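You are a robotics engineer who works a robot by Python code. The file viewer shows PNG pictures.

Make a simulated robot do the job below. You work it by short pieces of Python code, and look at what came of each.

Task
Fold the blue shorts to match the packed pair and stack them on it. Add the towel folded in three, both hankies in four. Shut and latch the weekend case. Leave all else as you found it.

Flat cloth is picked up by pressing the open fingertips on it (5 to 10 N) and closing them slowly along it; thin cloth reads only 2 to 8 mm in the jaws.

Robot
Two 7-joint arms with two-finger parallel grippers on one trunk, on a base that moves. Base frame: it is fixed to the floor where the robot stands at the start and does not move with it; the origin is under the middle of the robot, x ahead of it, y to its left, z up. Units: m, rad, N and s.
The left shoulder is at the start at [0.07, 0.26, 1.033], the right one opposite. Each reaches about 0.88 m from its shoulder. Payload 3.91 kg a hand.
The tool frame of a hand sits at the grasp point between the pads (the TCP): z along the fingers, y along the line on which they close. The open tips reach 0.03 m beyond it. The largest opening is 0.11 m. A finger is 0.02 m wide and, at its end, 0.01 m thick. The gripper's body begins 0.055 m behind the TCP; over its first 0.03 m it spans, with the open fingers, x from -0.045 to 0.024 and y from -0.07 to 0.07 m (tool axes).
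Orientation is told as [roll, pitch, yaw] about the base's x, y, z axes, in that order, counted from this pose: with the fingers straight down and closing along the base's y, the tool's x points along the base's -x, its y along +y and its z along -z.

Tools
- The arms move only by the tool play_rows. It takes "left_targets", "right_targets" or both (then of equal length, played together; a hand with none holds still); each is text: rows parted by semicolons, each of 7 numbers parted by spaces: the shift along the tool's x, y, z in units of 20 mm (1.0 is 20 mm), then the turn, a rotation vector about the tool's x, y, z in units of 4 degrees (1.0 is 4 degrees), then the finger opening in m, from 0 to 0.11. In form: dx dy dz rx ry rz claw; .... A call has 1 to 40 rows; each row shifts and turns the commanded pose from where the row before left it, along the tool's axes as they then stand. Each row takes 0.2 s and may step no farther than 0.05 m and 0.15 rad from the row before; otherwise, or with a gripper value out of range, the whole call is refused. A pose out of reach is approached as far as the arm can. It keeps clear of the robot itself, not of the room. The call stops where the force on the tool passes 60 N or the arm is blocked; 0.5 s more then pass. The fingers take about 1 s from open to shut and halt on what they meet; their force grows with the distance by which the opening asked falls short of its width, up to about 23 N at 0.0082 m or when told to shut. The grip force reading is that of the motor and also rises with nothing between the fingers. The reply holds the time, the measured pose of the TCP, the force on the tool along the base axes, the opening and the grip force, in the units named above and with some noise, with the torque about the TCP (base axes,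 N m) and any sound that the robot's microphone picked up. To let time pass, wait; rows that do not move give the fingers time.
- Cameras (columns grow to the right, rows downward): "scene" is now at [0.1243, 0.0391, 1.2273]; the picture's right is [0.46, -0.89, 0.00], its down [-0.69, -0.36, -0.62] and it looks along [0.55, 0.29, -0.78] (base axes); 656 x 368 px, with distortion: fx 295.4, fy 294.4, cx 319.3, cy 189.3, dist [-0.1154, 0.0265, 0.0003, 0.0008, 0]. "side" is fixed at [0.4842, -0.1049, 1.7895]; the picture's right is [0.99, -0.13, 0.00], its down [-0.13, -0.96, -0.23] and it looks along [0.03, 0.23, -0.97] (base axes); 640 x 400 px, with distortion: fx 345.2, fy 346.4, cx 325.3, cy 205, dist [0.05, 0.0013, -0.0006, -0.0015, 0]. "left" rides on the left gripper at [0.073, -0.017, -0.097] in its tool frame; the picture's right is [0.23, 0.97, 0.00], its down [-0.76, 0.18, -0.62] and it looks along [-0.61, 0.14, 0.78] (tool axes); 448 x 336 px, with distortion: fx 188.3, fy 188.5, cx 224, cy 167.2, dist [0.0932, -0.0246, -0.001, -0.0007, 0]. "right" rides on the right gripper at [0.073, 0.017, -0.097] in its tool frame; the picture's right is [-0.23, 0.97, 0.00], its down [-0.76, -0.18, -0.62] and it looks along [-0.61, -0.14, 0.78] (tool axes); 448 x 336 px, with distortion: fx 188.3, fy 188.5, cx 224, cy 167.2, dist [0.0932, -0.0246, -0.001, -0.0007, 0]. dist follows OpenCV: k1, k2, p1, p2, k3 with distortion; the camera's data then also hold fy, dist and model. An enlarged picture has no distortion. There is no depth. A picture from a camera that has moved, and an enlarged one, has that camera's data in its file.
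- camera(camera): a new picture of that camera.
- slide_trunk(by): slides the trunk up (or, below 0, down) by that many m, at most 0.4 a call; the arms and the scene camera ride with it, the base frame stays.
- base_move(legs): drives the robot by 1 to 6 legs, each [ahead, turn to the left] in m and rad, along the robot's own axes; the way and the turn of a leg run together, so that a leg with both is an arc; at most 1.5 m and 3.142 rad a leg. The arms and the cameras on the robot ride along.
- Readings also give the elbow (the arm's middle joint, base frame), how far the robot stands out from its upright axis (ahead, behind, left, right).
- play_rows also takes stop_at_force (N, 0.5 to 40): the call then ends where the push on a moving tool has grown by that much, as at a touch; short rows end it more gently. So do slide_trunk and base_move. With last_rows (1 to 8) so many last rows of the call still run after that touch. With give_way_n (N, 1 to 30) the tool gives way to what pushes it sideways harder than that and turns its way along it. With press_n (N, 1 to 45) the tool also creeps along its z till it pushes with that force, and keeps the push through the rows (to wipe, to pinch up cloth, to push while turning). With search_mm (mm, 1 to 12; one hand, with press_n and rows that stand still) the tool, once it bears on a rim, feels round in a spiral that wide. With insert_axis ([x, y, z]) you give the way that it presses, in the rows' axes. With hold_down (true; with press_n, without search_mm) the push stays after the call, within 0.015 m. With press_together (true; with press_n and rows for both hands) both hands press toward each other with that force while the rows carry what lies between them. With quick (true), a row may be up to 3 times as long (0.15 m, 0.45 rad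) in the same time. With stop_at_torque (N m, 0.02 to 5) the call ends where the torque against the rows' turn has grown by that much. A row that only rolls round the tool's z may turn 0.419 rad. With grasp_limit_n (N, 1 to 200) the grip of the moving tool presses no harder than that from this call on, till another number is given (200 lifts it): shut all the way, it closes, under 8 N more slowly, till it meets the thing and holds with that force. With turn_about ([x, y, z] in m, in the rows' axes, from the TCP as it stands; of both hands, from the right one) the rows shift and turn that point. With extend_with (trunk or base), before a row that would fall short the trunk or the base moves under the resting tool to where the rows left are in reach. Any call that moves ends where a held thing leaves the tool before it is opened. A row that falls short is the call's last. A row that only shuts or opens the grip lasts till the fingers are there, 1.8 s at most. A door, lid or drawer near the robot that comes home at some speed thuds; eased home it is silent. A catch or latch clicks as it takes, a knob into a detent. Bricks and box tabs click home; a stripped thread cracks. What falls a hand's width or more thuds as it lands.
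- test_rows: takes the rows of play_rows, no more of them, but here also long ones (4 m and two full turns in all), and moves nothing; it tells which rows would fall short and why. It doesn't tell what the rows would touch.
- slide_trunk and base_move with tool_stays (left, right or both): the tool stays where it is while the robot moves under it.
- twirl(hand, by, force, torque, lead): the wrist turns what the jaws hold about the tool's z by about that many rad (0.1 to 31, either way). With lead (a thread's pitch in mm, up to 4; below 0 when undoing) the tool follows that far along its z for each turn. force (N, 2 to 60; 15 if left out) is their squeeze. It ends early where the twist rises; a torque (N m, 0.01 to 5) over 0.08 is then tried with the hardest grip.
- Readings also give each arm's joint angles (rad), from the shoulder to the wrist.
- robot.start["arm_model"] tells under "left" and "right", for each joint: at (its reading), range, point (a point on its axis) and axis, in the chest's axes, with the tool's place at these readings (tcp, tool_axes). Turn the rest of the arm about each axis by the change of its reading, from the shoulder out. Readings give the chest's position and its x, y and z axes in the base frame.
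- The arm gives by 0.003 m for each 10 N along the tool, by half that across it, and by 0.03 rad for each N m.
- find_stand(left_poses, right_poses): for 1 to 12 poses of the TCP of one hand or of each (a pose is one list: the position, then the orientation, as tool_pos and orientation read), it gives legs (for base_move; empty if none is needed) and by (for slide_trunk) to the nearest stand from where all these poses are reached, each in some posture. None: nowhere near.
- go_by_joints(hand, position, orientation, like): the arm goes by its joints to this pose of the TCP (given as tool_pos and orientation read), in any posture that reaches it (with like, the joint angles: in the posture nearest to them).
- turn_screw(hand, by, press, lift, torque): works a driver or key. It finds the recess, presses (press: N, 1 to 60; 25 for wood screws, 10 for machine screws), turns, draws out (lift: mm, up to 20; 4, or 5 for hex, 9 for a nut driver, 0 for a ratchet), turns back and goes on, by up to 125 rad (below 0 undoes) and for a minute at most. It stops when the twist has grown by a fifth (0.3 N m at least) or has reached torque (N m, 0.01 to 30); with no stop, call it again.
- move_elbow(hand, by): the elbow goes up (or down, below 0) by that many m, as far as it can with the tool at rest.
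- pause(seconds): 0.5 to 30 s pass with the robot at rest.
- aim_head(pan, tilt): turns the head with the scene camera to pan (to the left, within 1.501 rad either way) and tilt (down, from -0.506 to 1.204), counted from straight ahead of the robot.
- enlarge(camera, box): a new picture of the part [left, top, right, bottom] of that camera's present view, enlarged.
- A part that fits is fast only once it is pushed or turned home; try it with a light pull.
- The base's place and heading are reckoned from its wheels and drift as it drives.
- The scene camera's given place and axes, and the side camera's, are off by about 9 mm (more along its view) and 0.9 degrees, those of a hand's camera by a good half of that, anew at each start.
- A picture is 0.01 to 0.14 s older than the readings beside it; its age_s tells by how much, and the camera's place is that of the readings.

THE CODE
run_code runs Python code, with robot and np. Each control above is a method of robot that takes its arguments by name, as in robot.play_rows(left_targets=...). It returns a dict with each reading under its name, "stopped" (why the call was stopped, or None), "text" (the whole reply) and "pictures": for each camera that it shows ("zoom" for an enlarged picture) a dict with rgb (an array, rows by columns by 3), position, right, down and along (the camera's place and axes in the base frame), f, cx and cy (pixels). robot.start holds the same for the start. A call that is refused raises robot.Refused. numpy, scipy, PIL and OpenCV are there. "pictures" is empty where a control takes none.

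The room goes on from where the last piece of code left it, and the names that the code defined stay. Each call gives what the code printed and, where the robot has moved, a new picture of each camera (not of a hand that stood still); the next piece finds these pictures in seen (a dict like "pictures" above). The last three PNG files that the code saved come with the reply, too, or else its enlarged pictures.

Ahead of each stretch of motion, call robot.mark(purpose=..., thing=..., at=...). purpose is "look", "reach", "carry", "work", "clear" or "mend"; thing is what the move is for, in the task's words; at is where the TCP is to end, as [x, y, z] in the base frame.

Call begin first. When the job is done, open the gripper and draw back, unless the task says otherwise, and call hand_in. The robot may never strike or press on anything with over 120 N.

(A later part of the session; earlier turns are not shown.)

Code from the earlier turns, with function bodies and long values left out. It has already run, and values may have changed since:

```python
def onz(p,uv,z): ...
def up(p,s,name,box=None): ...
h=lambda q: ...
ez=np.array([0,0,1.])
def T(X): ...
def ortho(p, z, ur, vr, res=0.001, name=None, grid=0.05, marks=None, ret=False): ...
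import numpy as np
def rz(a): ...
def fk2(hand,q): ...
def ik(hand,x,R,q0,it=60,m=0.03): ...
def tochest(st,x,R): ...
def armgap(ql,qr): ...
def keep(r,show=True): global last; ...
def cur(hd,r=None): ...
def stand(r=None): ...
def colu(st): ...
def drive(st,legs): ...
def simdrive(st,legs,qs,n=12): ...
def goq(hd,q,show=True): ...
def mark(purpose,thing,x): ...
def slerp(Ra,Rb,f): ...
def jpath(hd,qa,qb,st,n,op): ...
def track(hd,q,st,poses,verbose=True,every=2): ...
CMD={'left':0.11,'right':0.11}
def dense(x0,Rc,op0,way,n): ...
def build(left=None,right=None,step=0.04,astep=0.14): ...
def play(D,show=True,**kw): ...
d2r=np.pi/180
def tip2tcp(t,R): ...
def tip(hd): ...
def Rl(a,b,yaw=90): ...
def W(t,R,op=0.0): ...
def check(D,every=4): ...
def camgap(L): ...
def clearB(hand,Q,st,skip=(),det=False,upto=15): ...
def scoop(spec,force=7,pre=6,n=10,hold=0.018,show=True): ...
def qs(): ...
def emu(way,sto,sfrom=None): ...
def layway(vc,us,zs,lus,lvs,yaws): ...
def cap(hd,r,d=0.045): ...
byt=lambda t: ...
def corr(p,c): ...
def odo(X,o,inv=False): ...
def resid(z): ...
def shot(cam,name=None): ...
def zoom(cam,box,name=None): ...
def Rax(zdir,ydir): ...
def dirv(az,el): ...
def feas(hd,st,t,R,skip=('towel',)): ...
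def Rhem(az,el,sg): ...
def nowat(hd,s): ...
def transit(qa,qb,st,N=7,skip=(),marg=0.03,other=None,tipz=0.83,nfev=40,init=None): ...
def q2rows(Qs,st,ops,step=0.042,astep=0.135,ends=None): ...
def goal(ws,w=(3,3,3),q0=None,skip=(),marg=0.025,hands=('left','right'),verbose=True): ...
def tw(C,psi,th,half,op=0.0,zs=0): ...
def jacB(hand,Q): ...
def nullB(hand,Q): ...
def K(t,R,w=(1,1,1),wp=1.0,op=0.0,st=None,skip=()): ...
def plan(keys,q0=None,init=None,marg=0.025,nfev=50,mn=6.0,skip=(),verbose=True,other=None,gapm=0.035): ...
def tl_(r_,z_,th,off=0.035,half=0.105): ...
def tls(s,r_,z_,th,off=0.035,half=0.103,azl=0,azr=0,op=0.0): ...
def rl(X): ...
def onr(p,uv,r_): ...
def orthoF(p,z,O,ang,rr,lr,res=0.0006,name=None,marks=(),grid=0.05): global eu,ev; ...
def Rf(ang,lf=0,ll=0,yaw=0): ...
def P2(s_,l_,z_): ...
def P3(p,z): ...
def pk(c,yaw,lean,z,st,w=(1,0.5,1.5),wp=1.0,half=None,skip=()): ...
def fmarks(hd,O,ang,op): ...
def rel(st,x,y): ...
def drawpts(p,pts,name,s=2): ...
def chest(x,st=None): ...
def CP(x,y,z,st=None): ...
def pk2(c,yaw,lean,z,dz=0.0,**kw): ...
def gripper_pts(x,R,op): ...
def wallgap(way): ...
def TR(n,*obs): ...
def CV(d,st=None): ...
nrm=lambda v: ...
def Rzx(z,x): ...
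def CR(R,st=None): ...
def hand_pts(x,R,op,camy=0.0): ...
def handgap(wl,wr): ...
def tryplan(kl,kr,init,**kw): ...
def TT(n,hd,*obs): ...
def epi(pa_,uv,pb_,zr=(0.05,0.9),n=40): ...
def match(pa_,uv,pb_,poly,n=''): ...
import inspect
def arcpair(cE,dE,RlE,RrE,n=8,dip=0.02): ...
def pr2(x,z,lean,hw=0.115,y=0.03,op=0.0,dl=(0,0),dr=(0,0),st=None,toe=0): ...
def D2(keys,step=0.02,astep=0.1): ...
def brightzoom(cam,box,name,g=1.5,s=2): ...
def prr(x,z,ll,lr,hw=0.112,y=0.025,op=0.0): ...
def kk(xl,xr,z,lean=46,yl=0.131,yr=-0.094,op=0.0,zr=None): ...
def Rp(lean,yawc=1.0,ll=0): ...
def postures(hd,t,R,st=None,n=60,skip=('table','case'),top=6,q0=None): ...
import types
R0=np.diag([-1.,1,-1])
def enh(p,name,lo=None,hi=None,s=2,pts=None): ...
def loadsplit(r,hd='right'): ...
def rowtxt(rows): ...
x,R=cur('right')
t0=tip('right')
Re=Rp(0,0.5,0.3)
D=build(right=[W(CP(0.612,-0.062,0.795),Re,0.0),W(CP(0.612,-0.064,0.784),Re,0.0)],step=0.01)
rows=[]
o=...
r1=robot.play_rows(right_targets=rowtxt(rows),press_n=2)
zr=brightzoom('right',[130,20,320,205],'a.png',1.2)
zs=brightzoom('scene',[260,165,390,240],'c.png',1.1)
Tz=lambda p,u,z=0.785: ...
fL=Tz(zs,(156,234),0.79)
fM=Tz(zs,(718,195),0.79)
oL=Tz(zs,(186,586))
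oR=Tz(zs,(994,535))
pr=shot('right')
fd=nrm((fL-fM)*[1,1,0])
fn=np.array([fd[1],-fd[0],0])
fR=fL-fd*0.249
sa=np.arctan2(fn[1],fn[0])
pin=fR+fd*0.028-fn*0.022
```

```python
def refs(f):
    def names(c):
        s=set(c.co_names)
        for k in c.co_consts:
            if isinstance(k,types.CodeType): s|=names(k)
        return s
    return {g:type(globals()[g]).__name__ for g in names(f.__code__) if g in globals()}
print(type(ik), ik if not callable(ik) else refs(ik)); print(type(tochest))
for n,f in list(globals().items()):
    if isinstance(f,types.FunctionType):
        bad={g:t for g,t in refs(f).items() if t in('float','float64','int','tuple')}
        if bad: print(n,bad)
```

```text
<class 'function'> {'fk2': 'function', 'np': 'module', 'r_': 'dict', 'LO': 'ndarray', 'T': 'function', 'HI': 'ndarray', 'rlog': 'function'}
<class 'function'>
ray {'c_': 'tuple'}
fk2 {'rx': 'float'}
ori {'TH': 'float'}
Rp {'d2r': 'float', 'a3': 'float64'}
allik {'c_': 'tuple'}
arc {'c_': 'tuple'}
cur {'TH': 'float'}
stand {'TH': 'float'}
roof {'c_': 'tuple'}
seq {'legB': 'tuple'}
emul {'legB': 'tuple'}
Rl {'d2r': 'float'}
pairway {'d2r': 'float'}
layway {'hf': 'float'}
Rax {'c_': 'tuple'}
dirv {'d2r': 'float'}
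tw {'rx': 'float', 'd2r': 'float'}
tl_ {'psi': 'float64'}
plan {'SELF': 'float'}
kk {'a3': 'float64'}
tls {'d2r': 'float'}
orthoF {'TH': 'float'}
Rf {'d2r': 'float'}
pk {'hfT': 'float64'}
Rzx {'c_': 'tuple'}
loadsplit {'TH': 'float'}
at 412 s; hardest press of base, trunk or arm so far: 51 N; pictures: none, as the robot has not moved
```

```python
def rx(a): return np.array([[1,0,0],[0,np.cos(a),-np.sin(a)],[0,np.sin(a),np.cos(a)]])
for hd in ('left','right'):
    p,R,_,_=fk2(hd,np.array(last[hd+'_joint angles'])); xx,RR=tochest(stand(),*cur(hd)); print((p-xx).round(4),np.abs(R-RR).max().round(4))
SAFE={n:f for n,f in globals().items() if isinstance(f,types.FunctionType)}
def guard():
    bad=[n for n,f in SAFE.items() if not callable(globals().get(n))]
    for n in bad: globals()[n]=SAFE[n]
    if bad: print('restored',bad)
    assert np.allclose(R0,np.diag([-1,1,-1]))
print(sorted(SAFE))
for hdg,cz in [(0.0,1.334),(-0.1,1.334),(-0.1,1.28)]:
    st=np.array([0.293,0.042,hdg,cz]); print('--',hdg,cz,'colu',colu(st))
    for yaw in (90,-90):
        print(' L pinch yaw',yaw); postures('left',pin,Rf(sa,0,-20,yaw),st,n=25,top=2)
```

```text
[ 0.     -0.0003 -0.0002] 0.001
[-0.0007  0.0001 -0.0005] 0.0027
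['B', 'CP', 'CR', 'CV', 'D2', 'K', 'Kd', 'P2', 'P3', 'RT', 'Rax', 'Rbase', 'Rcam', 'Rf', 'Rhem', 'Rl', 'Rp', 'Rzx', 'T', 'TR', 'TT', 'Tz', 'W', 'Wt', '_clearB', '_rb', 'allik', 'arc', 'arcpair', 'armgap', 'armpts', 'armptsB', 'basefits', 'best', 'bestany', 'boxd', 'boxdB', 'brief', 'brightzoom', 'build', 'byt', 'camgap', 'cap', 'cdist', 'check', 'chest', 'clear', 'clearB', 'colu', 'corr', 'cost_mid', 'counts', 'cur', 'dense', 'dirv', 'drawpts', 'drive', 'emu', 'emul', 'enh', 'epi', 'evalpath', 'f', 'feas', 'fk', 'fk2', 'fkB', 'fmarks', 'goal', 'goq', 'gripper_pts', 'h', 'hand_pts', 'handgap', 'ik', 'jacB', 'jpath', 'keep', 'keys_from', 'kk', 'layway', 'least_squares', 'lift_way', 'loadsplit', 'mark', 'match', 'minimize', 'mk', 'names', 'nowat', 'nrm', 'nullB', 'odo', 'onr', 'onu', 'onv', 'onx', 'onz', 'optpath', 'ori', 'ortho', 'orthoF', 'pairway', 'pinch', 'pk', 'pk2', 'plan', 'play', 'pose', 'postures', 'pr2', 'proj', 'prr', 'q2rows', 'qs', 'ray', 'refs', 'rel', 'report', 'resid', 'restand', 'rl', 'rlog', 'roof', 'rows_from', 'rowtxt', 'rx', 'ry', 'rz', 'scoop', 'segdev', 'seq', 'shot', 'simdrive', 'simj', 'simseq', 'slerp', 'solve1', 'stand', 'sub', 'swivels', 'test', 'tip', 'tip2tcp', 'tl_', 'tls', 'tochest', 'track', 'transit', 'tri', 'tryplan', 'tw', 'up', 'wallgap', 'zoom']
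-- 0.0 1.334 colu 0.238
 L pinch yaw 90
   [ 1.14 -0.18 -2.52  0.22 -0.39  0.73 -1.73] wallB 0.035 self 0.101 cam 0.107
   [ 0.86 -0.21  0.17  0.37 -0.14 -1.11  2.01] wallB 0.034 self 0.089 cam 0.114
 L pinch yaw -90
   [ 1.14 -0.18 -2.52  0.22 -0.39  0.73  1.41] wallB 0.030 self 0.101 cam 0.104
   [ 0.96 -0.17  0.05  0.16 -0.33 -0.97 -0.92] wallB 0.029 cam 0.072 self 0.104
-- -0.1 1.334 colu 0.24975561382409378
 L pinch yaw 90
   [ 0.85 -0.31  0.58  0.57  0.67 -1.12  1.09] wallB 0.034 self 0.080 cam 0.083
   [ 1.12 -0.02 -1.66  0.23 -0.91  0.26 -2.48] wallB 0.034 cam 0.108 self 0.118
 L pinch yaw -90
   [ 0.88  0.02 -0.25  0.39 -0.85 -0.87 -0.27] wallB 0.029 cam 0.070 self 0.114
   [ 0.76 -0.05  0.06  0.59 -0.63 -1.14 -0.6 ] wallB 0.029 cam 0.054 self 0.093
-- -0.1 1.28 colu 0.24975561382409378
 L pinch yaw 90
   [ 0.68 -0.18  0.25  0.93 -0.43 -1.47  2.27] wallB 0.034 self 0.068 cam 0.109
   [ 1.31  0.19 -1.96  0.84 -0.75  0.24 -2.  ] wallB 0.034 cam 0.112 self 0.153
 L pinch yaw -90
   [ 0.73 -0.1   0.19  0.82 -0.79 -1.38 -0.5 ] wallB 0.029 cam 0.035 self 0.085
   [ 0.77 -0.31  0.3   0.85  0.71 -1.41 -1.95] wallB 0.029 self 0.068 cam 0.088
at 412 s; hardest press of base, trunk or arm so far: 51 N; pictures: none, as the robot has not moved
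```

```python
guard()
leg=(0.04,-0.24); st4=drive(stand(),[leg]); print(st4,colu(st4))
pin=fR+fd*0.028-fn*0.011; pin[2]=0.783
RLp=Rf(sa,2,-12,-90); RLu=Rf(sa,0,-38,-90); tLu=np.array([0.875,0.105,0.905])
print('L pinch'); oL1=postures('left',pin,RLp,st4,n=30,top=4)
print('L up'); oL2=postures('left',tLu,RLu,st4,n=30,top=4)
for az,el in [(105,-35),(90,-35),(90,-45)]:
    Rg=Rzx(dirv(az,el),[0,0,1]); print('R grip',az,el); postures('right',[0.875,0.075,0.86],Rg,st4,n=30,top=3,skip=('table',))
for yaw in (90,-90):
    print('drape',yaw)
    for t,ln in [([0.72,-0.225,1.06],45),([0.86,-0.225,0.93],45),([0.735,-0.225,0.84],45)]: postures('right',t,Rl(ln,0,yaw),st4,n=25,top=2)
```

```text
[ 0.333   0.0448 -0.0503  1.3338] 0.28382394676572315
L pinch
   [ 0.69 -0.32  0.11  0.76  0.53 -1.29 -1.68] wallB 0.018 self 0.054 cam 0.082
   [ 0.74 -0.08 -0.2   0.68 -0.71 -1.2  -0.36] wallB 0.018 cam 0.047 self 0.085
   [ 1.13 -0.02 -1.63  0.47 -0.98 -0.02  0.78] wallB 0.018 cam 0.114 self 0.119
   [ 1.   -0.01 -0.95  0.4  -1.02 -0.55  0.31] wallB 0.018 cam 0.092 self 0.114
L up
   [ 1.62  0.4  -2.51  1.72  0.02 -0.07  1.53] cam 0.115 wallB 0.125 rail 0.151
   [ 0.8   0.54 -0.97  1.64 -1.08 -0.33  0.96] cam 0.109 wallB 0.125 rail 0.153
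   [ 0.62  0.39 -0.56  1.59 -1.37 -0.5   0.82] cam 0.098 wallB 0.125 self 0.139
   [ 1.13  0.62 -1.57  1.69 -0.7  -0.17  1.16] rail 0.089 cam 0.113 wallB 0.125
R grip 105 -35
   [ 1.28  0.04 -2.5   0.87  0.35  0.77 -1.79] case 0.070 wallB 0.083 cam 0.104
   [ 1.15  0.1  -1.86  0.83 -0.55  0.75 -2.51] case 0.070 wallB 0.084 cam 0.087
   [ 1.07  0.02 -1.49  0.58 -1.01  0.63 -2.95] case 0.070 wallB 0.084 cam 0.087
R grip 90 -35
   [ 0.8   0.17 -0.96  0.99 -1.04  0.07 -2.85] case 0.067 wallB 0.107 cam 0.113
   [ 1.26  0.2  -2.23  1.18  0.07  0.42 -1.94] case 0.067 wallB 0.107 cam 0.110
   [ 1.32  0.12 -2.48  1.16  0.33  0.39 -1.74] case 0.067 wallB 0.107 cam 0.113
R grip 90 -45
   [ 1.16  0.22 -1.79  1.2  -0.52  0.23 -2.23] case 0.095 wallB 0.107 cam 0.110
   [ 0.88  0.17 -1.08  1.07 -1.04 -0.07 -2.69] case 0.095 wallB 0.107 cam 0.117
   [ 1.    0.22 -1.39  1.14 -0.84  0.09 -2.5 ] case 0.095 wallB 0.107 cam 0.113
drape 90
   [ 0.06  0.24 -0.11  2.09 -0.53 -1.29 -0.85] cam 0.050 self 0.098 lid 0.140
   [ 0.15  0.44 -0.3   2.09 -0.68 -1.26 -0.44] cam 0.043 lid 0.070 self 0.137
   [ 1.22  0.29 -2.52  2.11 -1.42 -1.56  2.27] cam 0.106 lid 0.120 self 0.155
   [-0.34  0.35 -0.36  2.14  0.27 -0.96 -1.37] cam 0.086 self 0.115 lid 0.144
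drape -90
   [ 0.12  0.38 -0.23  2.09 -0.65 -1.28  2.58] lid 0.092 cam 0.120 self 0.125
   [ 0.04  0.17 -0.06  2.09 -0.46 -1.3   2.15] self 0.085 cam 0.112 lid 0.163
   [-0.3   0.44 -0.48  2.14  0.37 -0.97  1.82] cam 0.112 lid 0.119 self 0.133
   [-0.39  0.2  -0.2   2.15  0.12 -0.96  1.69] self 0.086 cam 0.109 lid 0.185
at 412 s; hardest press of base, trunk or arm so far: 51 N; pictures: none, as the robot has not moved
```

```python
ps=shot('scene')
im=ortho(ps,0.78,(0.78,1.12),(-0.15,0.45),0.0005,'a.png')
im=ortho(pr,0.78,(0.78,1.12),(-0.15,0.45),0.0005,'b.png')
for az,el in [(100,-40),(90,-45)]:
    Rg=Rzx(dirv(az,el),[0,0,-1]); print('R grip',az,el); postures('right',[0.875,0.075,0.86],Rg,st4,n=30,top=4,skip=('table',))
```

```text
R grip 100 -40
   [ 1.12  0.16 -1.69  0.97 -0.68  0.49  0.62] case 0.026 wallB 0.094 cam 0.122
   [ 0.71 -0.35  0.76  0.64 -1.28 -1.53 -0.82] case 0.026 cam 0.033 self 0.057
   [ 1.23  0.15 -2.02  1.04 -0.33  0.57  0.9 ] case 0.026 wallB 0.094 cam 0.118
   [ 1.34  0.08 -2.42  1.06  0.15  0.58  1.27] case 0.026 wallB 0.094 cam 0.111
R grip 90 -45
   [ 1.32  0.16 -2.19  1.24 -0.16  0.3   1.19] case 0.034 wallB 0.107 cam 0.115
   [ 0.75  0.07 -0.67  0.98 -1.25 -0.34  0.23] case 0.034 self 0.099 cam 0.102
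   [ 0.96  0.21 -1.3   1.12 -0.9   0.05  0.59] case 0.034 wallB 0.107 cam 0.116
   [ 0.82  0.13 -0.9   1.03 -1.14 -0.18  0.35] case 0.034 wallB 0.107 cam 0.109
at 412 s; hardest press of base, trunk or arm so far: 51 N; pictures: a.png, b.png
```

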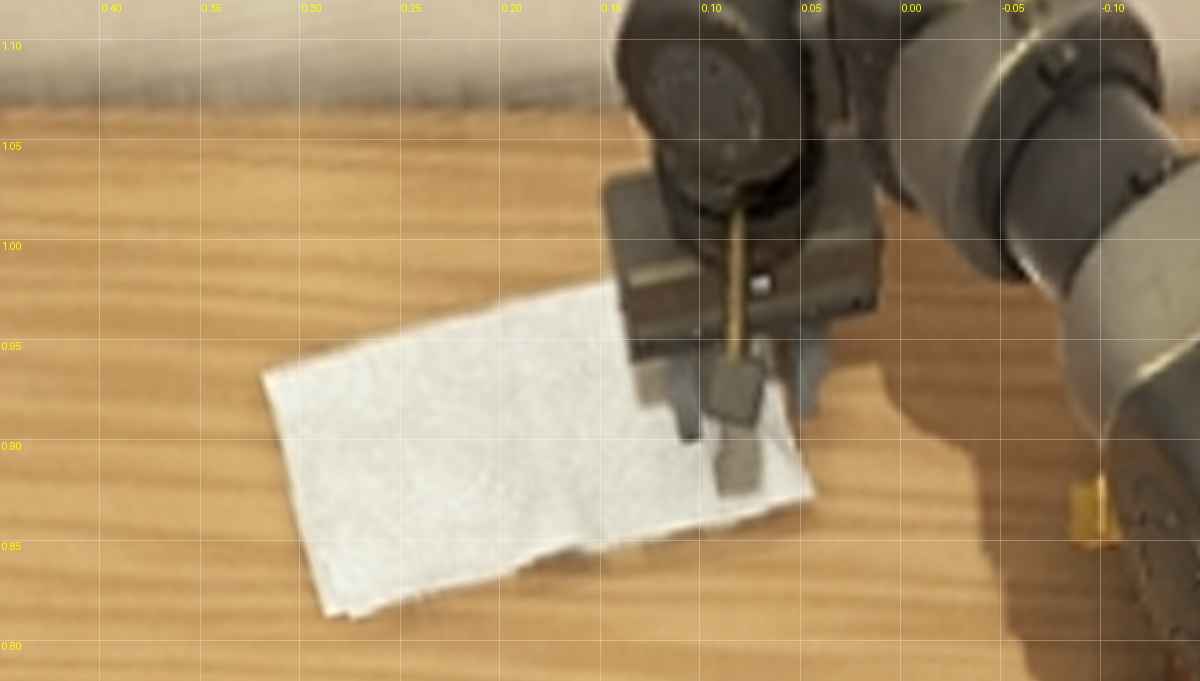

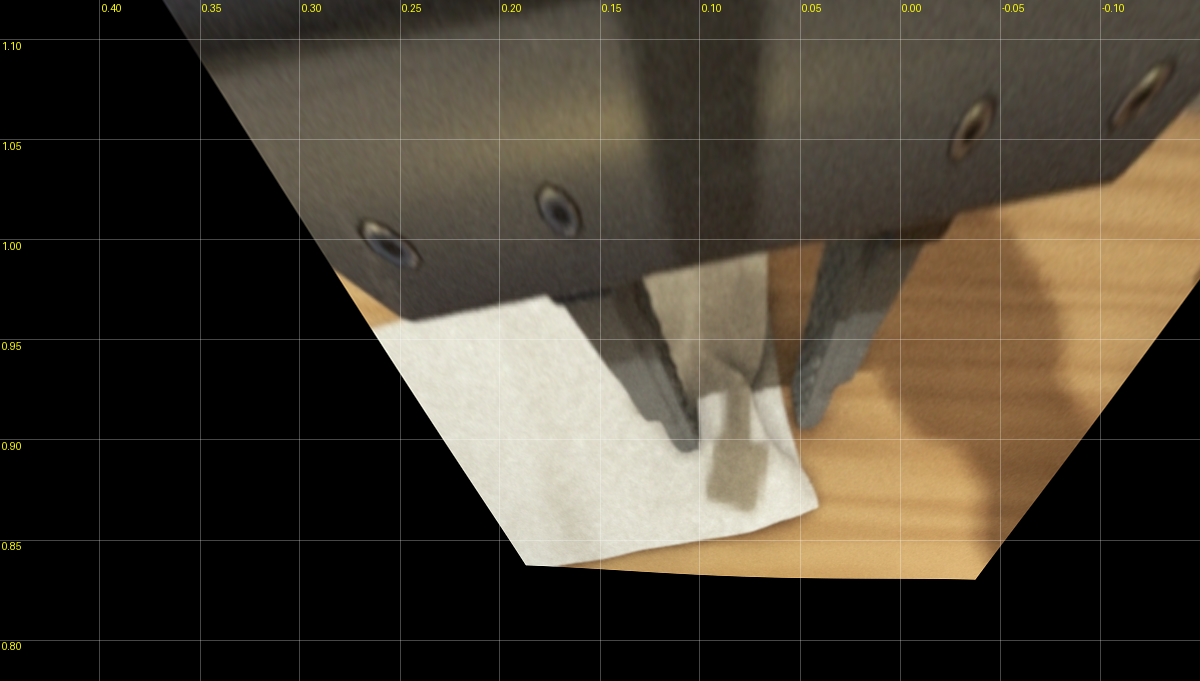

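```python
def Wst(t,R,op,stT):
    "waypoint given for stand stT, expressed for the present stand"
    s=stand(); Z=rz(s[2]-stT[2]); t=np.array(t,float)
    return W(Z@(t-[stT[0],stT[1],0])+[s[0],s[1],0]+[0,0,s[3]-stT[3]],Z@R,op)
Rg=Rzx(dirv(90,-45),[0,0,-1])
tr_,Rr_=tip('right'),cur('right')[1]; tl__,Rl_=tip('left'),cur('left')[1]
wR=Wst([0.85,-0.015,0.925],Rg,0.05,st4); wL=Wst(pin+[-0.02,0.02,0.075],Rf(sa,8,-14,-90),0.034,st4)
wr=[W(tr_+ez*0.035,Rr_,0.047),(0.5*(wR[0]+cur('right')[0])+ez*0.03,slerp(Rr_,wR[1],[0.5])[0],0.05),wR]
wl=[(cur('left')[0]+0.1*(wL[0]-cur('left')[0]),slerp(Rl_,wL[1],[0.1])[0],0.04),(0.5*(wL[0]+cur('left')[0])+ez*0.01,slerp(Rl_,wL[1],[0.5])[0],0.037),wL]
D=build(left=wl,right=wr,step=0.03,astep=0.14); ok=check(D,4)
print([round(float(handgap(a,b)),3) for a,b in zip(D['left'],D['right'])][::3])
```

```text
16 right hand would fall short: row 8, 9, 10, 11, 12, 13, 14, 15, 16 (row 8: the arm would meet the robot's body; short by 0.01 m and 0.122 rad; another posture of the arm reaches the last pose; with extend_with the robot looks for a place from which the rows are in reach)
l 0 [0.674 0.371 0.898] e0.000 [-0.26  0.24 -0.27  2.17  0.25 -1.03 -0.86] elb [0.23 0.38 0.97] cam 0.067 self 0.094
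l 4 [0.72  0.346 0.9  ] e0.000 [-0.09  0.15 -0.2   2.08 -0.1  -1.26 -0.68] elb [0.3  0.36 0.96] cam 0.048 self 0.079
l 8 [0.767 0.32  0.903] e0.000 [ 0.08 -0.07 -0.02  1.93 -0.35 -1.45 -0.75] elb [0.38 0.29 0.96] self 0.033 cam 0.036
l 12 [0.826 0.288 0.894] e0.000 [ 0.3  -0.16  0.01  1.63 -0.37 -1.58 -0.81] elb [0.46 0.28 0.99] self 0.015 cam 0.030
l 15 [0.871 0.264 0.887] e0.000 [ 0.48 -0.2   0.02  1.34 -0.35 -1.6  -0.84] elb [0.52 0.28 1.02] cam 0.029 self 0.033
r 0 [0.91  0.078 0.831] e0.000 [ 0.8  -0.11 -0.3   0.65 -0.84 -1.38  1.12] elb [ 0.69 -0.09  1.09] cam 0.072 self 0.087
r 4 [0.889 0.08  0.875] e0.000 [ 0.68 -0.12 -0.06  0.98 -1.32 -1.49  1.11] elb [ 0.66 -0.1   1.06] cam 0.058 self 0.073
r 8 [0.862 0.082 0.91 ] e0.013 [ 0.57 -0.35  0.48  1.24 -1.42 -1.69  0.36] elb [ 0.6  -0.04  1.05] cam 0.015 self 0.034
r 12 [0.835 0.084 0.931] e0.057 [ 0.67 -0.35  0.74  1.   -1.42 -1.65 -0.24] elb [ 0.63 -0.05  1.07] cam 0.012 self 0.050
r 15 [0.815 0.086 0.946] e0.069 [ 0.85 -0.35  1.22  0.73 -1.42 -1.96 -0.75] elb [ 0.67 -0.05  1.1 ] cam 0.003 self 0.073
gap 0.132
[0.27, 0.234, 0.193, 0.152, 0.11, 0.08]
at 412 s; hardest press of base, trunk or arm so far: 51 N; pictures: scene, side
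```

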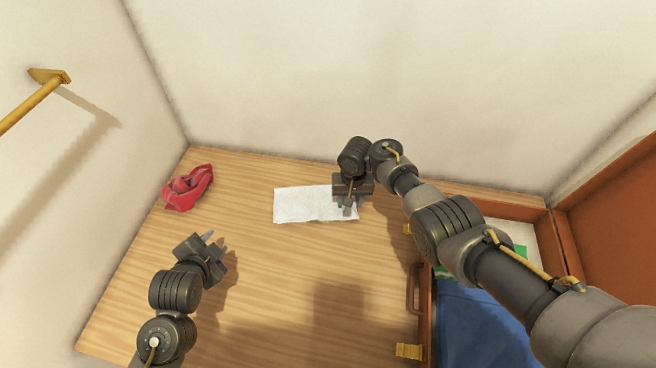

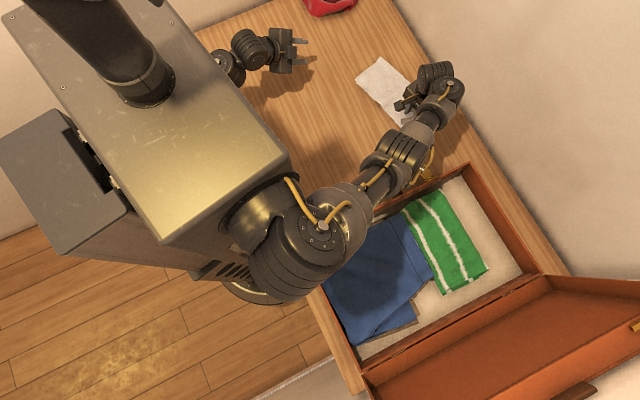

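```python
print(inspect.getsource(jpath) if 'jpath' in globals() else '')
xR=tip2tcp(np.array([0.85,-0.015,0.925]),Rg)
qR,e=ik('right',*tochest(st4,xR,Rg),np.array([0.85,0.35,-1.2,1.5,-1.0,-0.1,0.6]),m=0.05); print(qR.round(2),e)
RLh=Rf(sa,8,-14,-90); xL=tip2tcp(pin+[-0.02,0.02,0.075],RLh)
qL,e=ik('left',*tochest(st4,xL,RLh),np.array([0.85,0.15,-0.8,1.1,-1.0,-0.9,0.3]),m=0.05); print(qL.round(2),e)
def jcheck(hd,q1,q0=None,st=None,n=7,skip=('table',)):
    st=stand() if st is None else st; q0=np.array(last[hd+'_joint angles']) if q0 is None else q0
    Q=np.array([q0+(q1-q0)*f for f in np.linspace(0,1,n)]); d=clearB(hd,Q,st,det=True,skip=skip)
    for i,q in enumerate(Q):
        p,R,_,_=fk2(hd,q); t=rz(st[2])@(p+R[:,2]*0.03)+[st[0],st[1],st[3]]; ks=sorted(d,key=lambda k:d[k][i])[:2]
        print(hd[0],t.round(3),*['%s %.3f'%(k,d[k][i]) for k in ks])
jcheck('right',qR); jcheck('left',qL)
print('gap',armgap(qL,qR))
simdrive(stand(),[leg],{'left':qL,'right':qR},4)
```

```text
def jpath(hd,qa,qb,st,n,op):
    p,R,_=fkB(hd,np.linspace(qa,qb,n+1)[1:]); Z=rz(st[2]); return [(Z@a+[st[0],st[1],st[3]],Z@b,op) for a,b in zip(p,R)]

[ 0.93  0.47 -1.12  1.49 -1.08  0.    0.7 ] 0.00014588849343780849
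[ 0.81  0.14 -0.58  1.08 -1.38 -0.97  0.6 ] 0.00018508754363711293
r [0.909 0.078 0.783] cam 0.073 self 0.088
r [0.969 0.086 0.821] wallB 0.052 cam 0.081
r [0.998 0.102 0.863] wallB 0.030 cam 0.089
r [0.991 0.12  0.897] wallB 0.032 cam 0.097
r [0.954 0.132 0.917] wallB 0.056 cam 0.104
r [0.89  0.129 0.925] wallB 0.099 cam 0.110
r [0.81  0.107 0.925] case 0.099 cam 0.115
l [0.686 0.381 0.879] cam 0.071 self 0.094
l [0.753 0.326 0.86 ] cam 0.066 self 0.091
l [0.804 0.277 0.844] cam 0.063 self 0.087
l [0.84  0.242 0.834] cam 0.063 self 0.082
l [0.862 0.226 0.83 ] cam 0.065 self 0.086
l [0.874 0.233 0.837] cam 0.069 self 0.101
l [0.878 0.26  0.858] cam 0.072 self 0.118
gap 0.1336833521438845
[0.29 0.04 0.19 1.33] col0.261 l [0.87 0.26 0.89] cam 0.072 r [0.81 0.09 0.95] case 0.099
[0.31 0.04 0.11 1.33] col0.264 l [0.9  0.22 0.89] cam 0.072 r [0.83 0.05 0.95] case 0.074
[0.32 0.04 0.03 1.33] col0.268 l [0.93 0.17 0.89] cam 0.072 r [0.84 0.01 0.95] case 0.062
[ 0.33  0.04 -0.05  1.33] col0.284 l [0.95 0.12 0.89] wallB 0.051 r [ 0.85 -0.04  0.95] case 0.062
at 412 s; hardest press of base, trunk or arm so far: 51 N; pictures: none, as the robot has not moved
```

```python
wr=[W(tr_+[-0.005,0,0.035],Rl(6,0,12),0.047),W([0.885,0.075,0.875],Rl(28,8,25),0.05),W([0.85,0.09,0.915],Rl(25,32,60),0.05),wR]
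wl=[(cur('left')[0]+0.15*(wL[0]-cur('left')[0]),Rl(48,10,-45),0.04),(cur('left')[0]+0.45*(wL[0]-cur('left')[0]),Rl(42,6,-58),0.04),(cur('left')[0]+0.75*(wL[0]-cur('left')[0]),Rl(30,0,-62),0.037),wL]
D=build(left=wl,right=wr,step=0.03,astep=0.14); ok=check(D,3)
```

```text
17 every row is in reach
l 0 [0.679 0.368 0.898] e0.000 [-0.26  0.19 -0.28  2.15  0.33 -1.   -0.97] elb [0.24 0.36 0.97] cam 0.072 self 0.084
l 3 [0.726 0.343 0.895] e0.000 [-0.11  0.12 -0.34  2.05  0.42 -1.11 -1.17] elb [0.29 0.34 0.96] self 0.069 cam 0.072
l 6 [0.769 0.319 0.893] e0.000 [ 0.04  0.08 -0.38  1.92  0.4  -1.24 -1.23] elb [0.35 0.34 0.96] self 0.059 cam 0.067
l 9 [0.807 0.299 0.891] e0.000 [ 0.17 -0.02 -0.31  1.78  0.31 -1.38 -1.26] elb [0.41 0.31 0.97] self 0.037 cam 0.060
l 12 [0.836 0.283 0.889] e0.000 [ 0.3  -0.12 -0.22  1.61  0.26 -1.49 -1.29] elb [0.46 0.29 0.98] self 0.020 cam 0.055
l 15 [0.862 0.269 0.887] e0.000 [ 0.43 -0.19 -0.14  1.42  0.24 -1.58 -1.31] elb [0.51 0.27 1.01] self 0.024 cam 0.051
l 16 [0.871 0.264 0.887] e0.000 [ 0.48 -0.21 -0.1   1.34  0.24 -1.6  -1.31] elb [0.52 0.27 1.02] self 0.029 cam 0.050
r 0 [0.906 0.078 0.831] e0.000 [ 0.75 -0.1  -0.34  0.76 -0.87 -1.39  1.17] elb [ 0.68 -0.1   1.08] cam 0.074 self 0.082
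r 3 [0.886 0.074 0.875] e0.000 [ 0.58 -0.03 -0.38  1.27 -1.05 -1.48  1.29] elb [ 0.63 -0.14  1.03] self 0.067 cam 0.074
r 6 [0.864 0.072 0.909] e0.000 [ 0.51  0.14 -0.56  1.61 -1.05 -1.33  1.29] elb [ 0.62 -0.2   1.02] cam 0.081 self 0.086
r 9 [0.845 0.074 0.93 ] e0.000 [ 0.5   0.27 -0.58  1.75 -1.1  -1.04  1.1 ] elb [ 0.62 -0.24  1.02] cam 0.087 self 0.107
r 12 [0.83  0.078 0.941] e0.000 [ 0.56  0.33 -0.57  1.71 -1.23 -0.68  0.91] elb [ 0.64 -0.26  1.04] cam 0.095 case 0.103
r 15 [0.819 0.084 0.945] e0.000 [ 0.69  0.33 -0.61  1.5  -1.39 -0.34  0.64] elb [ 0.68 -0.26  1.07] case 0.098 cam 0.103
r 16 [0.815 0.086 0.946] e0.000 [ 0.75  0.32 -0.67  1.41 -1.42 -0.22  0.54] elb [ 0.69 -0.25  1.08] case 0.099 cam 0.107
gap 0.134
at 412 s; hardest press of base, trunk or arm so far: 51 N; pictures: scene, side
```

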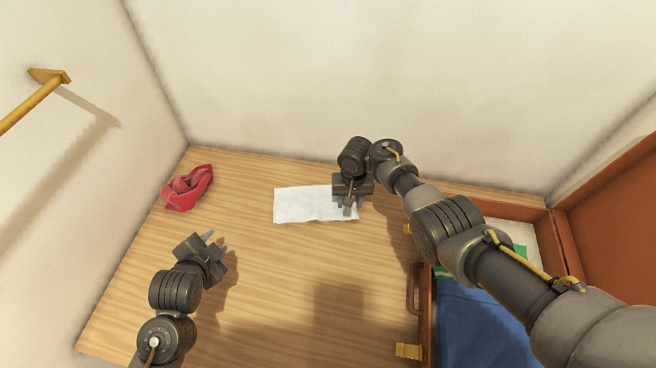

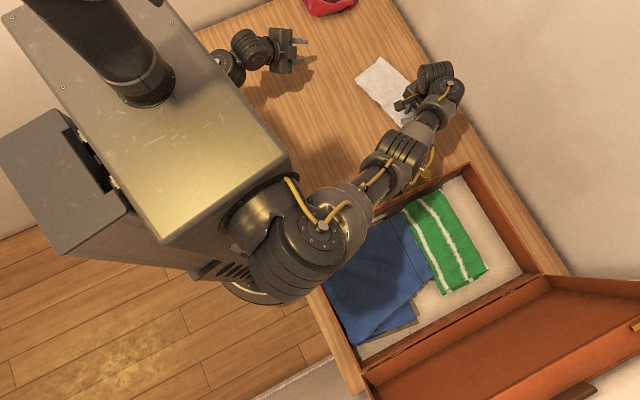

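```python
qL,e=ik('left',*tochest(st4,xL,RLh),np.array([0.98,0.22,-1.05,1.1,-1.2,-0.55,0.7]),m=0.05); print(qL.round(2),e)
poses=dense(xL,RLh,0.034,[W(pin,RLp,0.034),W(pin+[-0.02,0,0.06],Rf(sa,0,-22,-90),0),W(tLu,RLu,0)],[6,5,5])
Q=track('left',qL,st4,poses,every=3)
D=build(right=wr,step=0.03,astep=0.14)
mark('clear','white hanky',wR[0]); play(D,show=False)
mark('reach','white hanky',wL[0]); goq('left',qL,show=False)
keep(robot.base_move(legs=[list(leg)]))
pl=shot('left'); up(pl,2,'a.png'); ps=shot('scene'); up(ps,2,'b.png')
```

```text
[ 0.98  0.25 -1.04  1.13 -1.26 -0.64  0.84] 3.186066136743915e-05
l 0 [0.951 0.12  0.874] e0.000 [ 0.98  0.22 -1.06  1.05 -1.23 -0.61  0.79] elb [0.74 0.34 1.14] wallB 0.045 cam 0.096
l 3 [0.962 0.11  0.837] e0.000 [ 1.    0.12 -1.1   0.74 -1.12 -0.51  0.61] elb [0.74 0.3  1.14] wallB 0.029 cam 0.098
l 6 [0.966 0.104 0.824] e0.000 [ 1.02  0.06 -1.12  0.56 -1.08 -0.41  0.51] elb [0.75 0.28 1.15] wallB 0.022 cam 0.101
l 9 [0.954 0.107 0.859] e0.000 [ 0.98  0.19 -1.03  0.88 -1.17 -0.43  0.65] elb [0.74 0.33 1.14] wallB 0.035 cam 0.102
l 12 [0.918 0.114 0.894] e0.000 [ 0.86  0.35 -0.91  1.27 -1.22 -0.43  0.8 ] elb [0.71 0.39 1.11] wallB 0.073 cam 0.103
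l 15 [0.87  0.123 0.929] e0.000 [ 0.72  0.49 -0.8   1.62 -1.2  -0.39  0.9 ] elb [0.67 0.45 1.09] cam 0.106 wallB 0.125
t 420.4 stopped: None stand [ 0.335  0.044 -0.047  1.334]
  l [0.9482 0.1246 0.887 ] lean [ 12. -11.] yaw-74 open 0.0403 grip 0.1 F [-0.3 -0.1 -0.7] q [ 0.97  0.25 -1.04  1.13 -1.26 -0.64  0.84] wallB 0.050
  r [ 0.8519 -0.0354  0.9455] lean [-0. 45.] yaw90 open 0.0498 grip 0.1 F [ 0.   0.6 -0.2] q [ 0.83  0.4  -0.87  1.45 -1.26 -0.11  0.6 ] case 0.062
   > hardest press of base, trunk or arm so far: 51 N
at 420 s; hardest press of base, trunk or arm so far: 51 N; pictures: scene, right, left, side, a.png, b.png
```

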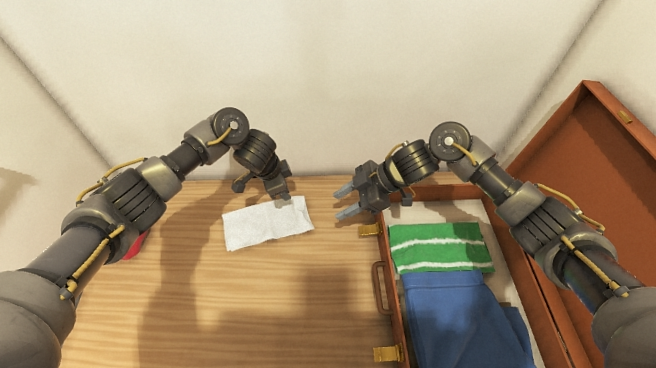

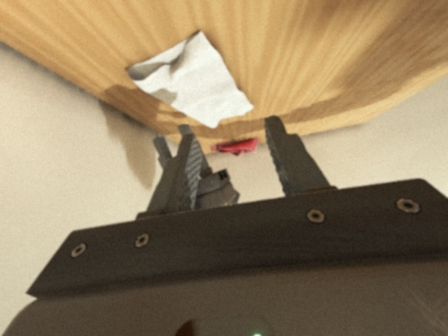

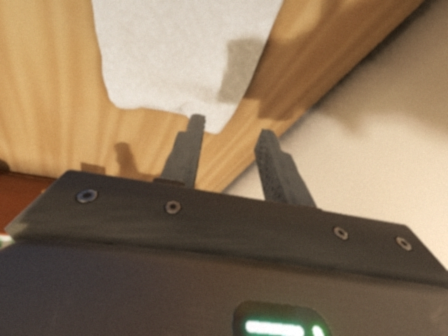

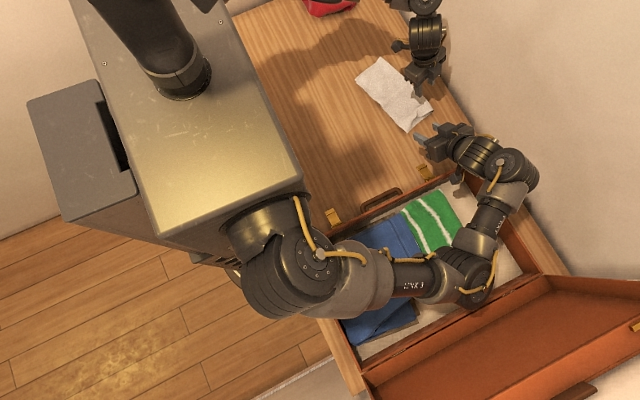

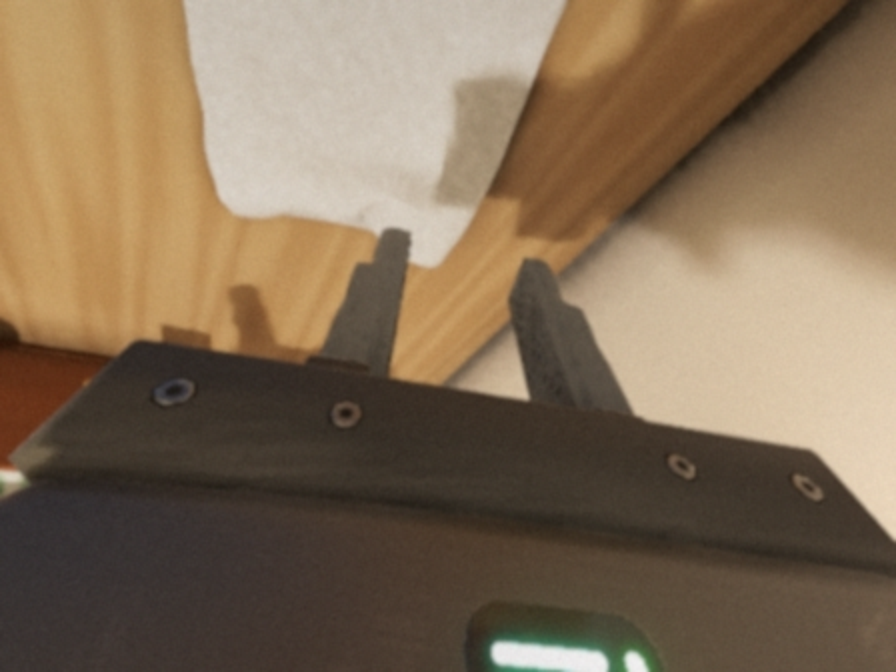

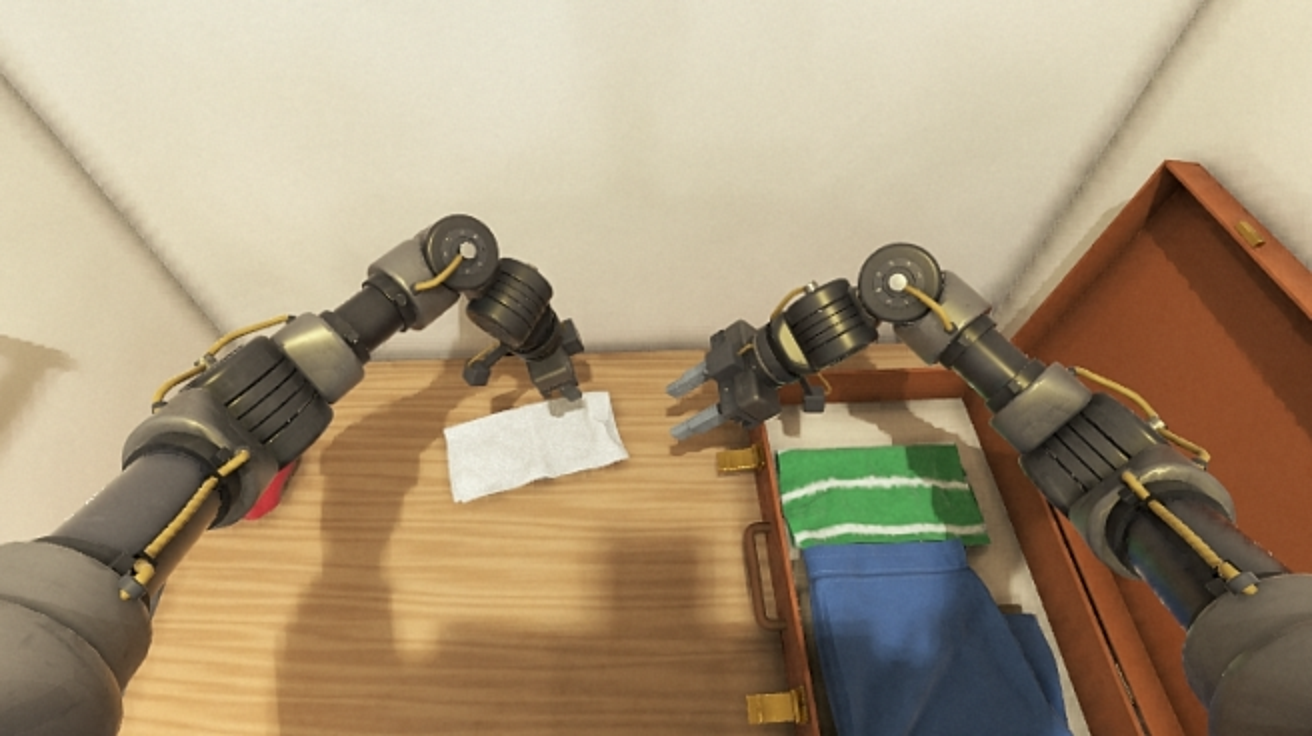

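```python
for u in [(566,0),(520,120),(478,210),(438,266),(232,213),(185,0)]: print(u,Tz(pl,u,0.789).round(3))
pr=shot('right'); zr=brightzoom('right',[115,20,265,135],'a.png',1.1)
print(Tz(ps,(609,393),0.79).round(3),Tz(ps,(628,458)).round(3),Tz(ps,(445,431),0.79).round(3))
```

```text
(566, 0) [0.964 0.191 0.789]
(520, 120) [0.974 0.152 0.789]
(478, 210) [0.982 0.106 0.789]
(438, 266) [0.981 0.06  0.789]
(232, 213) [0.87  0.047 0.789]
(185, 0) [0.851 0.129 0.789]
[0.978 0.067 0.79 ] [0.868 0.043 0.785] [0.922 0.311 0.79 ]
at 420 s; hardest press of base, trunk or arm so far: 51 N; pictures: a.png
```

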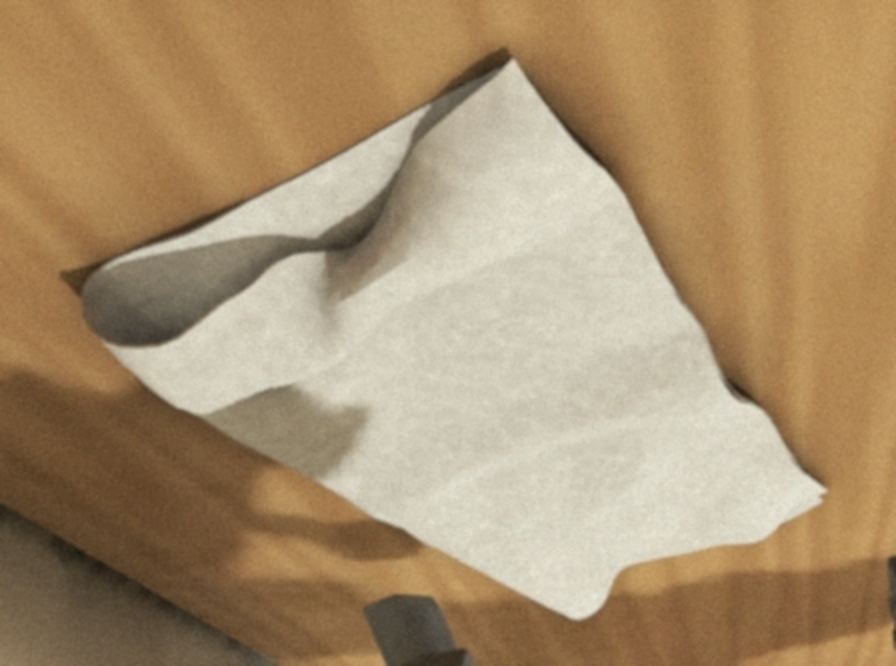

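```python
guard()
sa=12*d2r; RLp=Rf(sa,2,-12,-90); pin=np.array([0.9675,0.096,0.783])
D=build(left=[W(pin+[-0.002,0.004,0.03],RLp,0.04),W(pin+[0,0,0.009],RLp,0.04)],step=0.02)
if check(D,10):
    mark('reach','white hanky',tip2tcp(pin,RLp)); play(D,show=False)
    D=build(left=[W(pin-[0,0,0.006],RLp,0.04)],step=0.004); play(D,stop_at_force=3,show=False,grasp_limit_n=200); print(tip('left'))
    dv=-nrm(cur('left')[1][:,1]*[1,1,0])
    mark('work','white hanky',cur('left')[0])
    scoop({'left':(0.04,dv)},force=5,pre=2,n=7,hold=0.018)
    zr=brightzoom('right',[100,15,270,150],'a.png',1.1); pl=shot('left'); up(pl,2,'b.png')
```

```text
5 every row is in reach
l 0 [0.953 0.118 0.872] e0.000 [ 0.99  0.21 -1.06  1.   -1.23 -0.59  0.75] elb [0.74 0.34 1.14] wallB 0.041 cam 0.096
l 4 [0.965 0.102 0.821] e0.000 [ 1.04  0.02 -1.14  0.49 -1.09 -0.42  0.44] elb [0.75 0.26 1.15] wallB 0.022 cam 0.100
gap 0.133
[0.967  0.0969 0.7844]
t 426.4 stopped: None stand [ 0.333  0.045 -0.047  1.334]
  l [0.9543 0.099  0.8128] lean [  5. -11.] yaw-78 open 0.0019 grip 17.4 F [-1.  0.  5.] q [ 1.01  0.03 -1.13  0.55 -1.08 -0.44  0.46] wallB 0.034
  r [ 0.8507 -0.0349  0.9464] lean [-0. 45.] yaw90 open 0.0498 grip 0.1 F [ 0.4  0.9 -0.1] q [ 0.83  0.4  -0.87  1.45 -1.26 -0.11  0.6 ] case 0.062
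   > left joints allow a turn about the tool's z of: [4.538, -4.189]
   > hardest press of base, trunk or arm so far: 51 N
at 426 s; hardest press of base, trunk or arm so far: 51 N; pictures: scene, left, side, a.png, b.png
```

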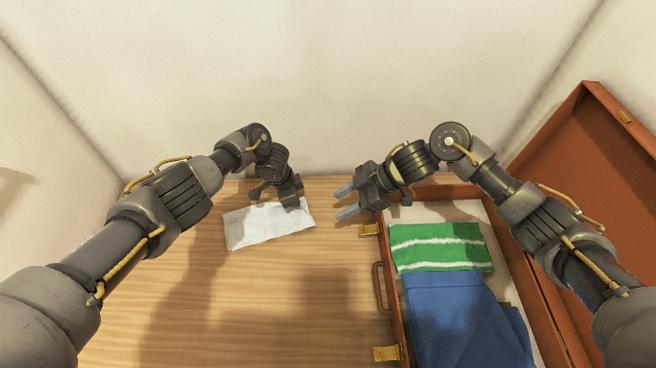

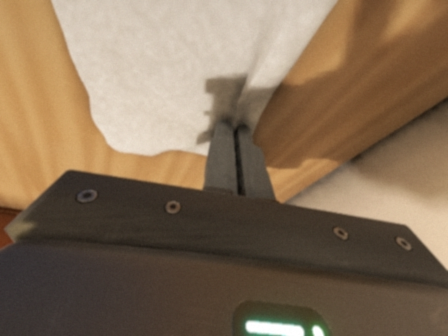

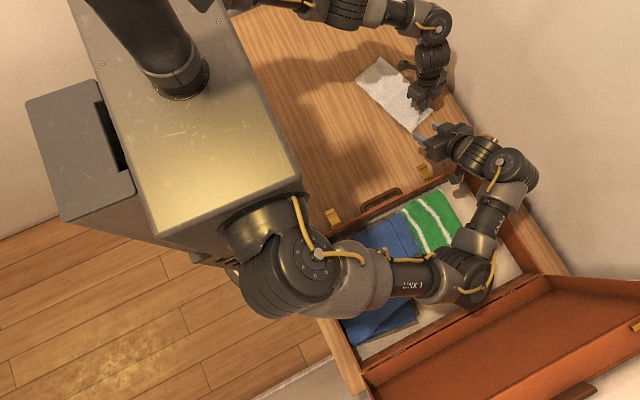

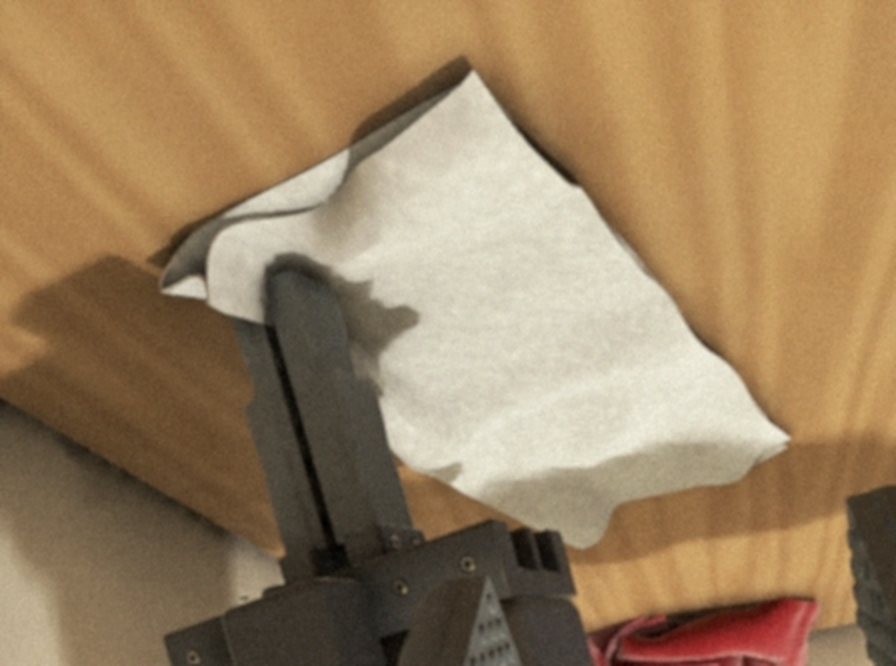

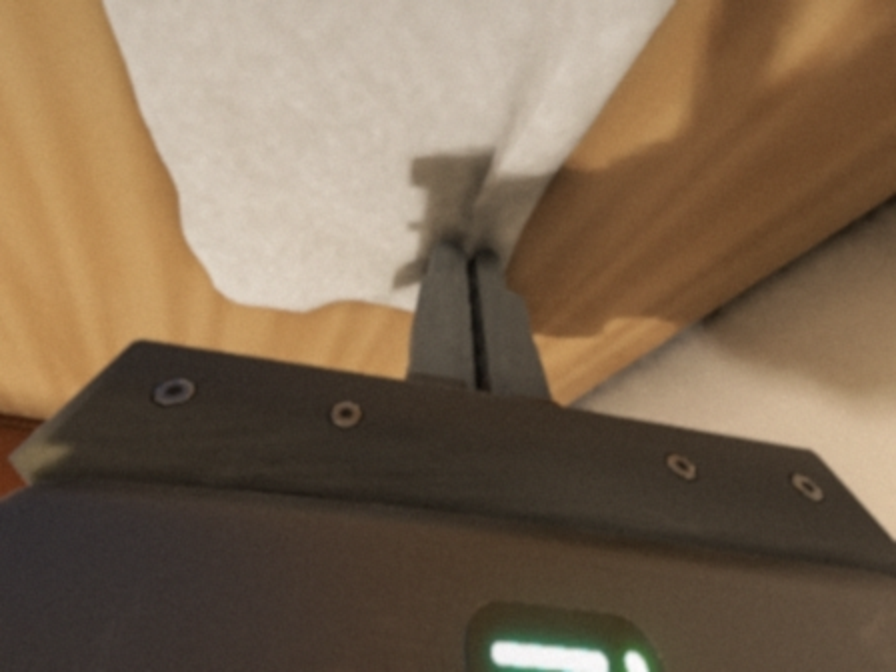

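```python
z1=zoom('right',[115,45,195,105]); enh(z1,'a.png',30,210)
z2=zoom('side',[395,80,445,130]); enh(z2,'b.png',40,235)
z3=zoom('scene',[270,182,325,235]); enh(z3,'c.png',40,235)
print(tip('left'))
```

```text
[0.9567 0.0931 0.7835]
at 426 s; hardest press of base, trunk or arm so far: 51 N; pictures: a.png, b.png, c.png
```

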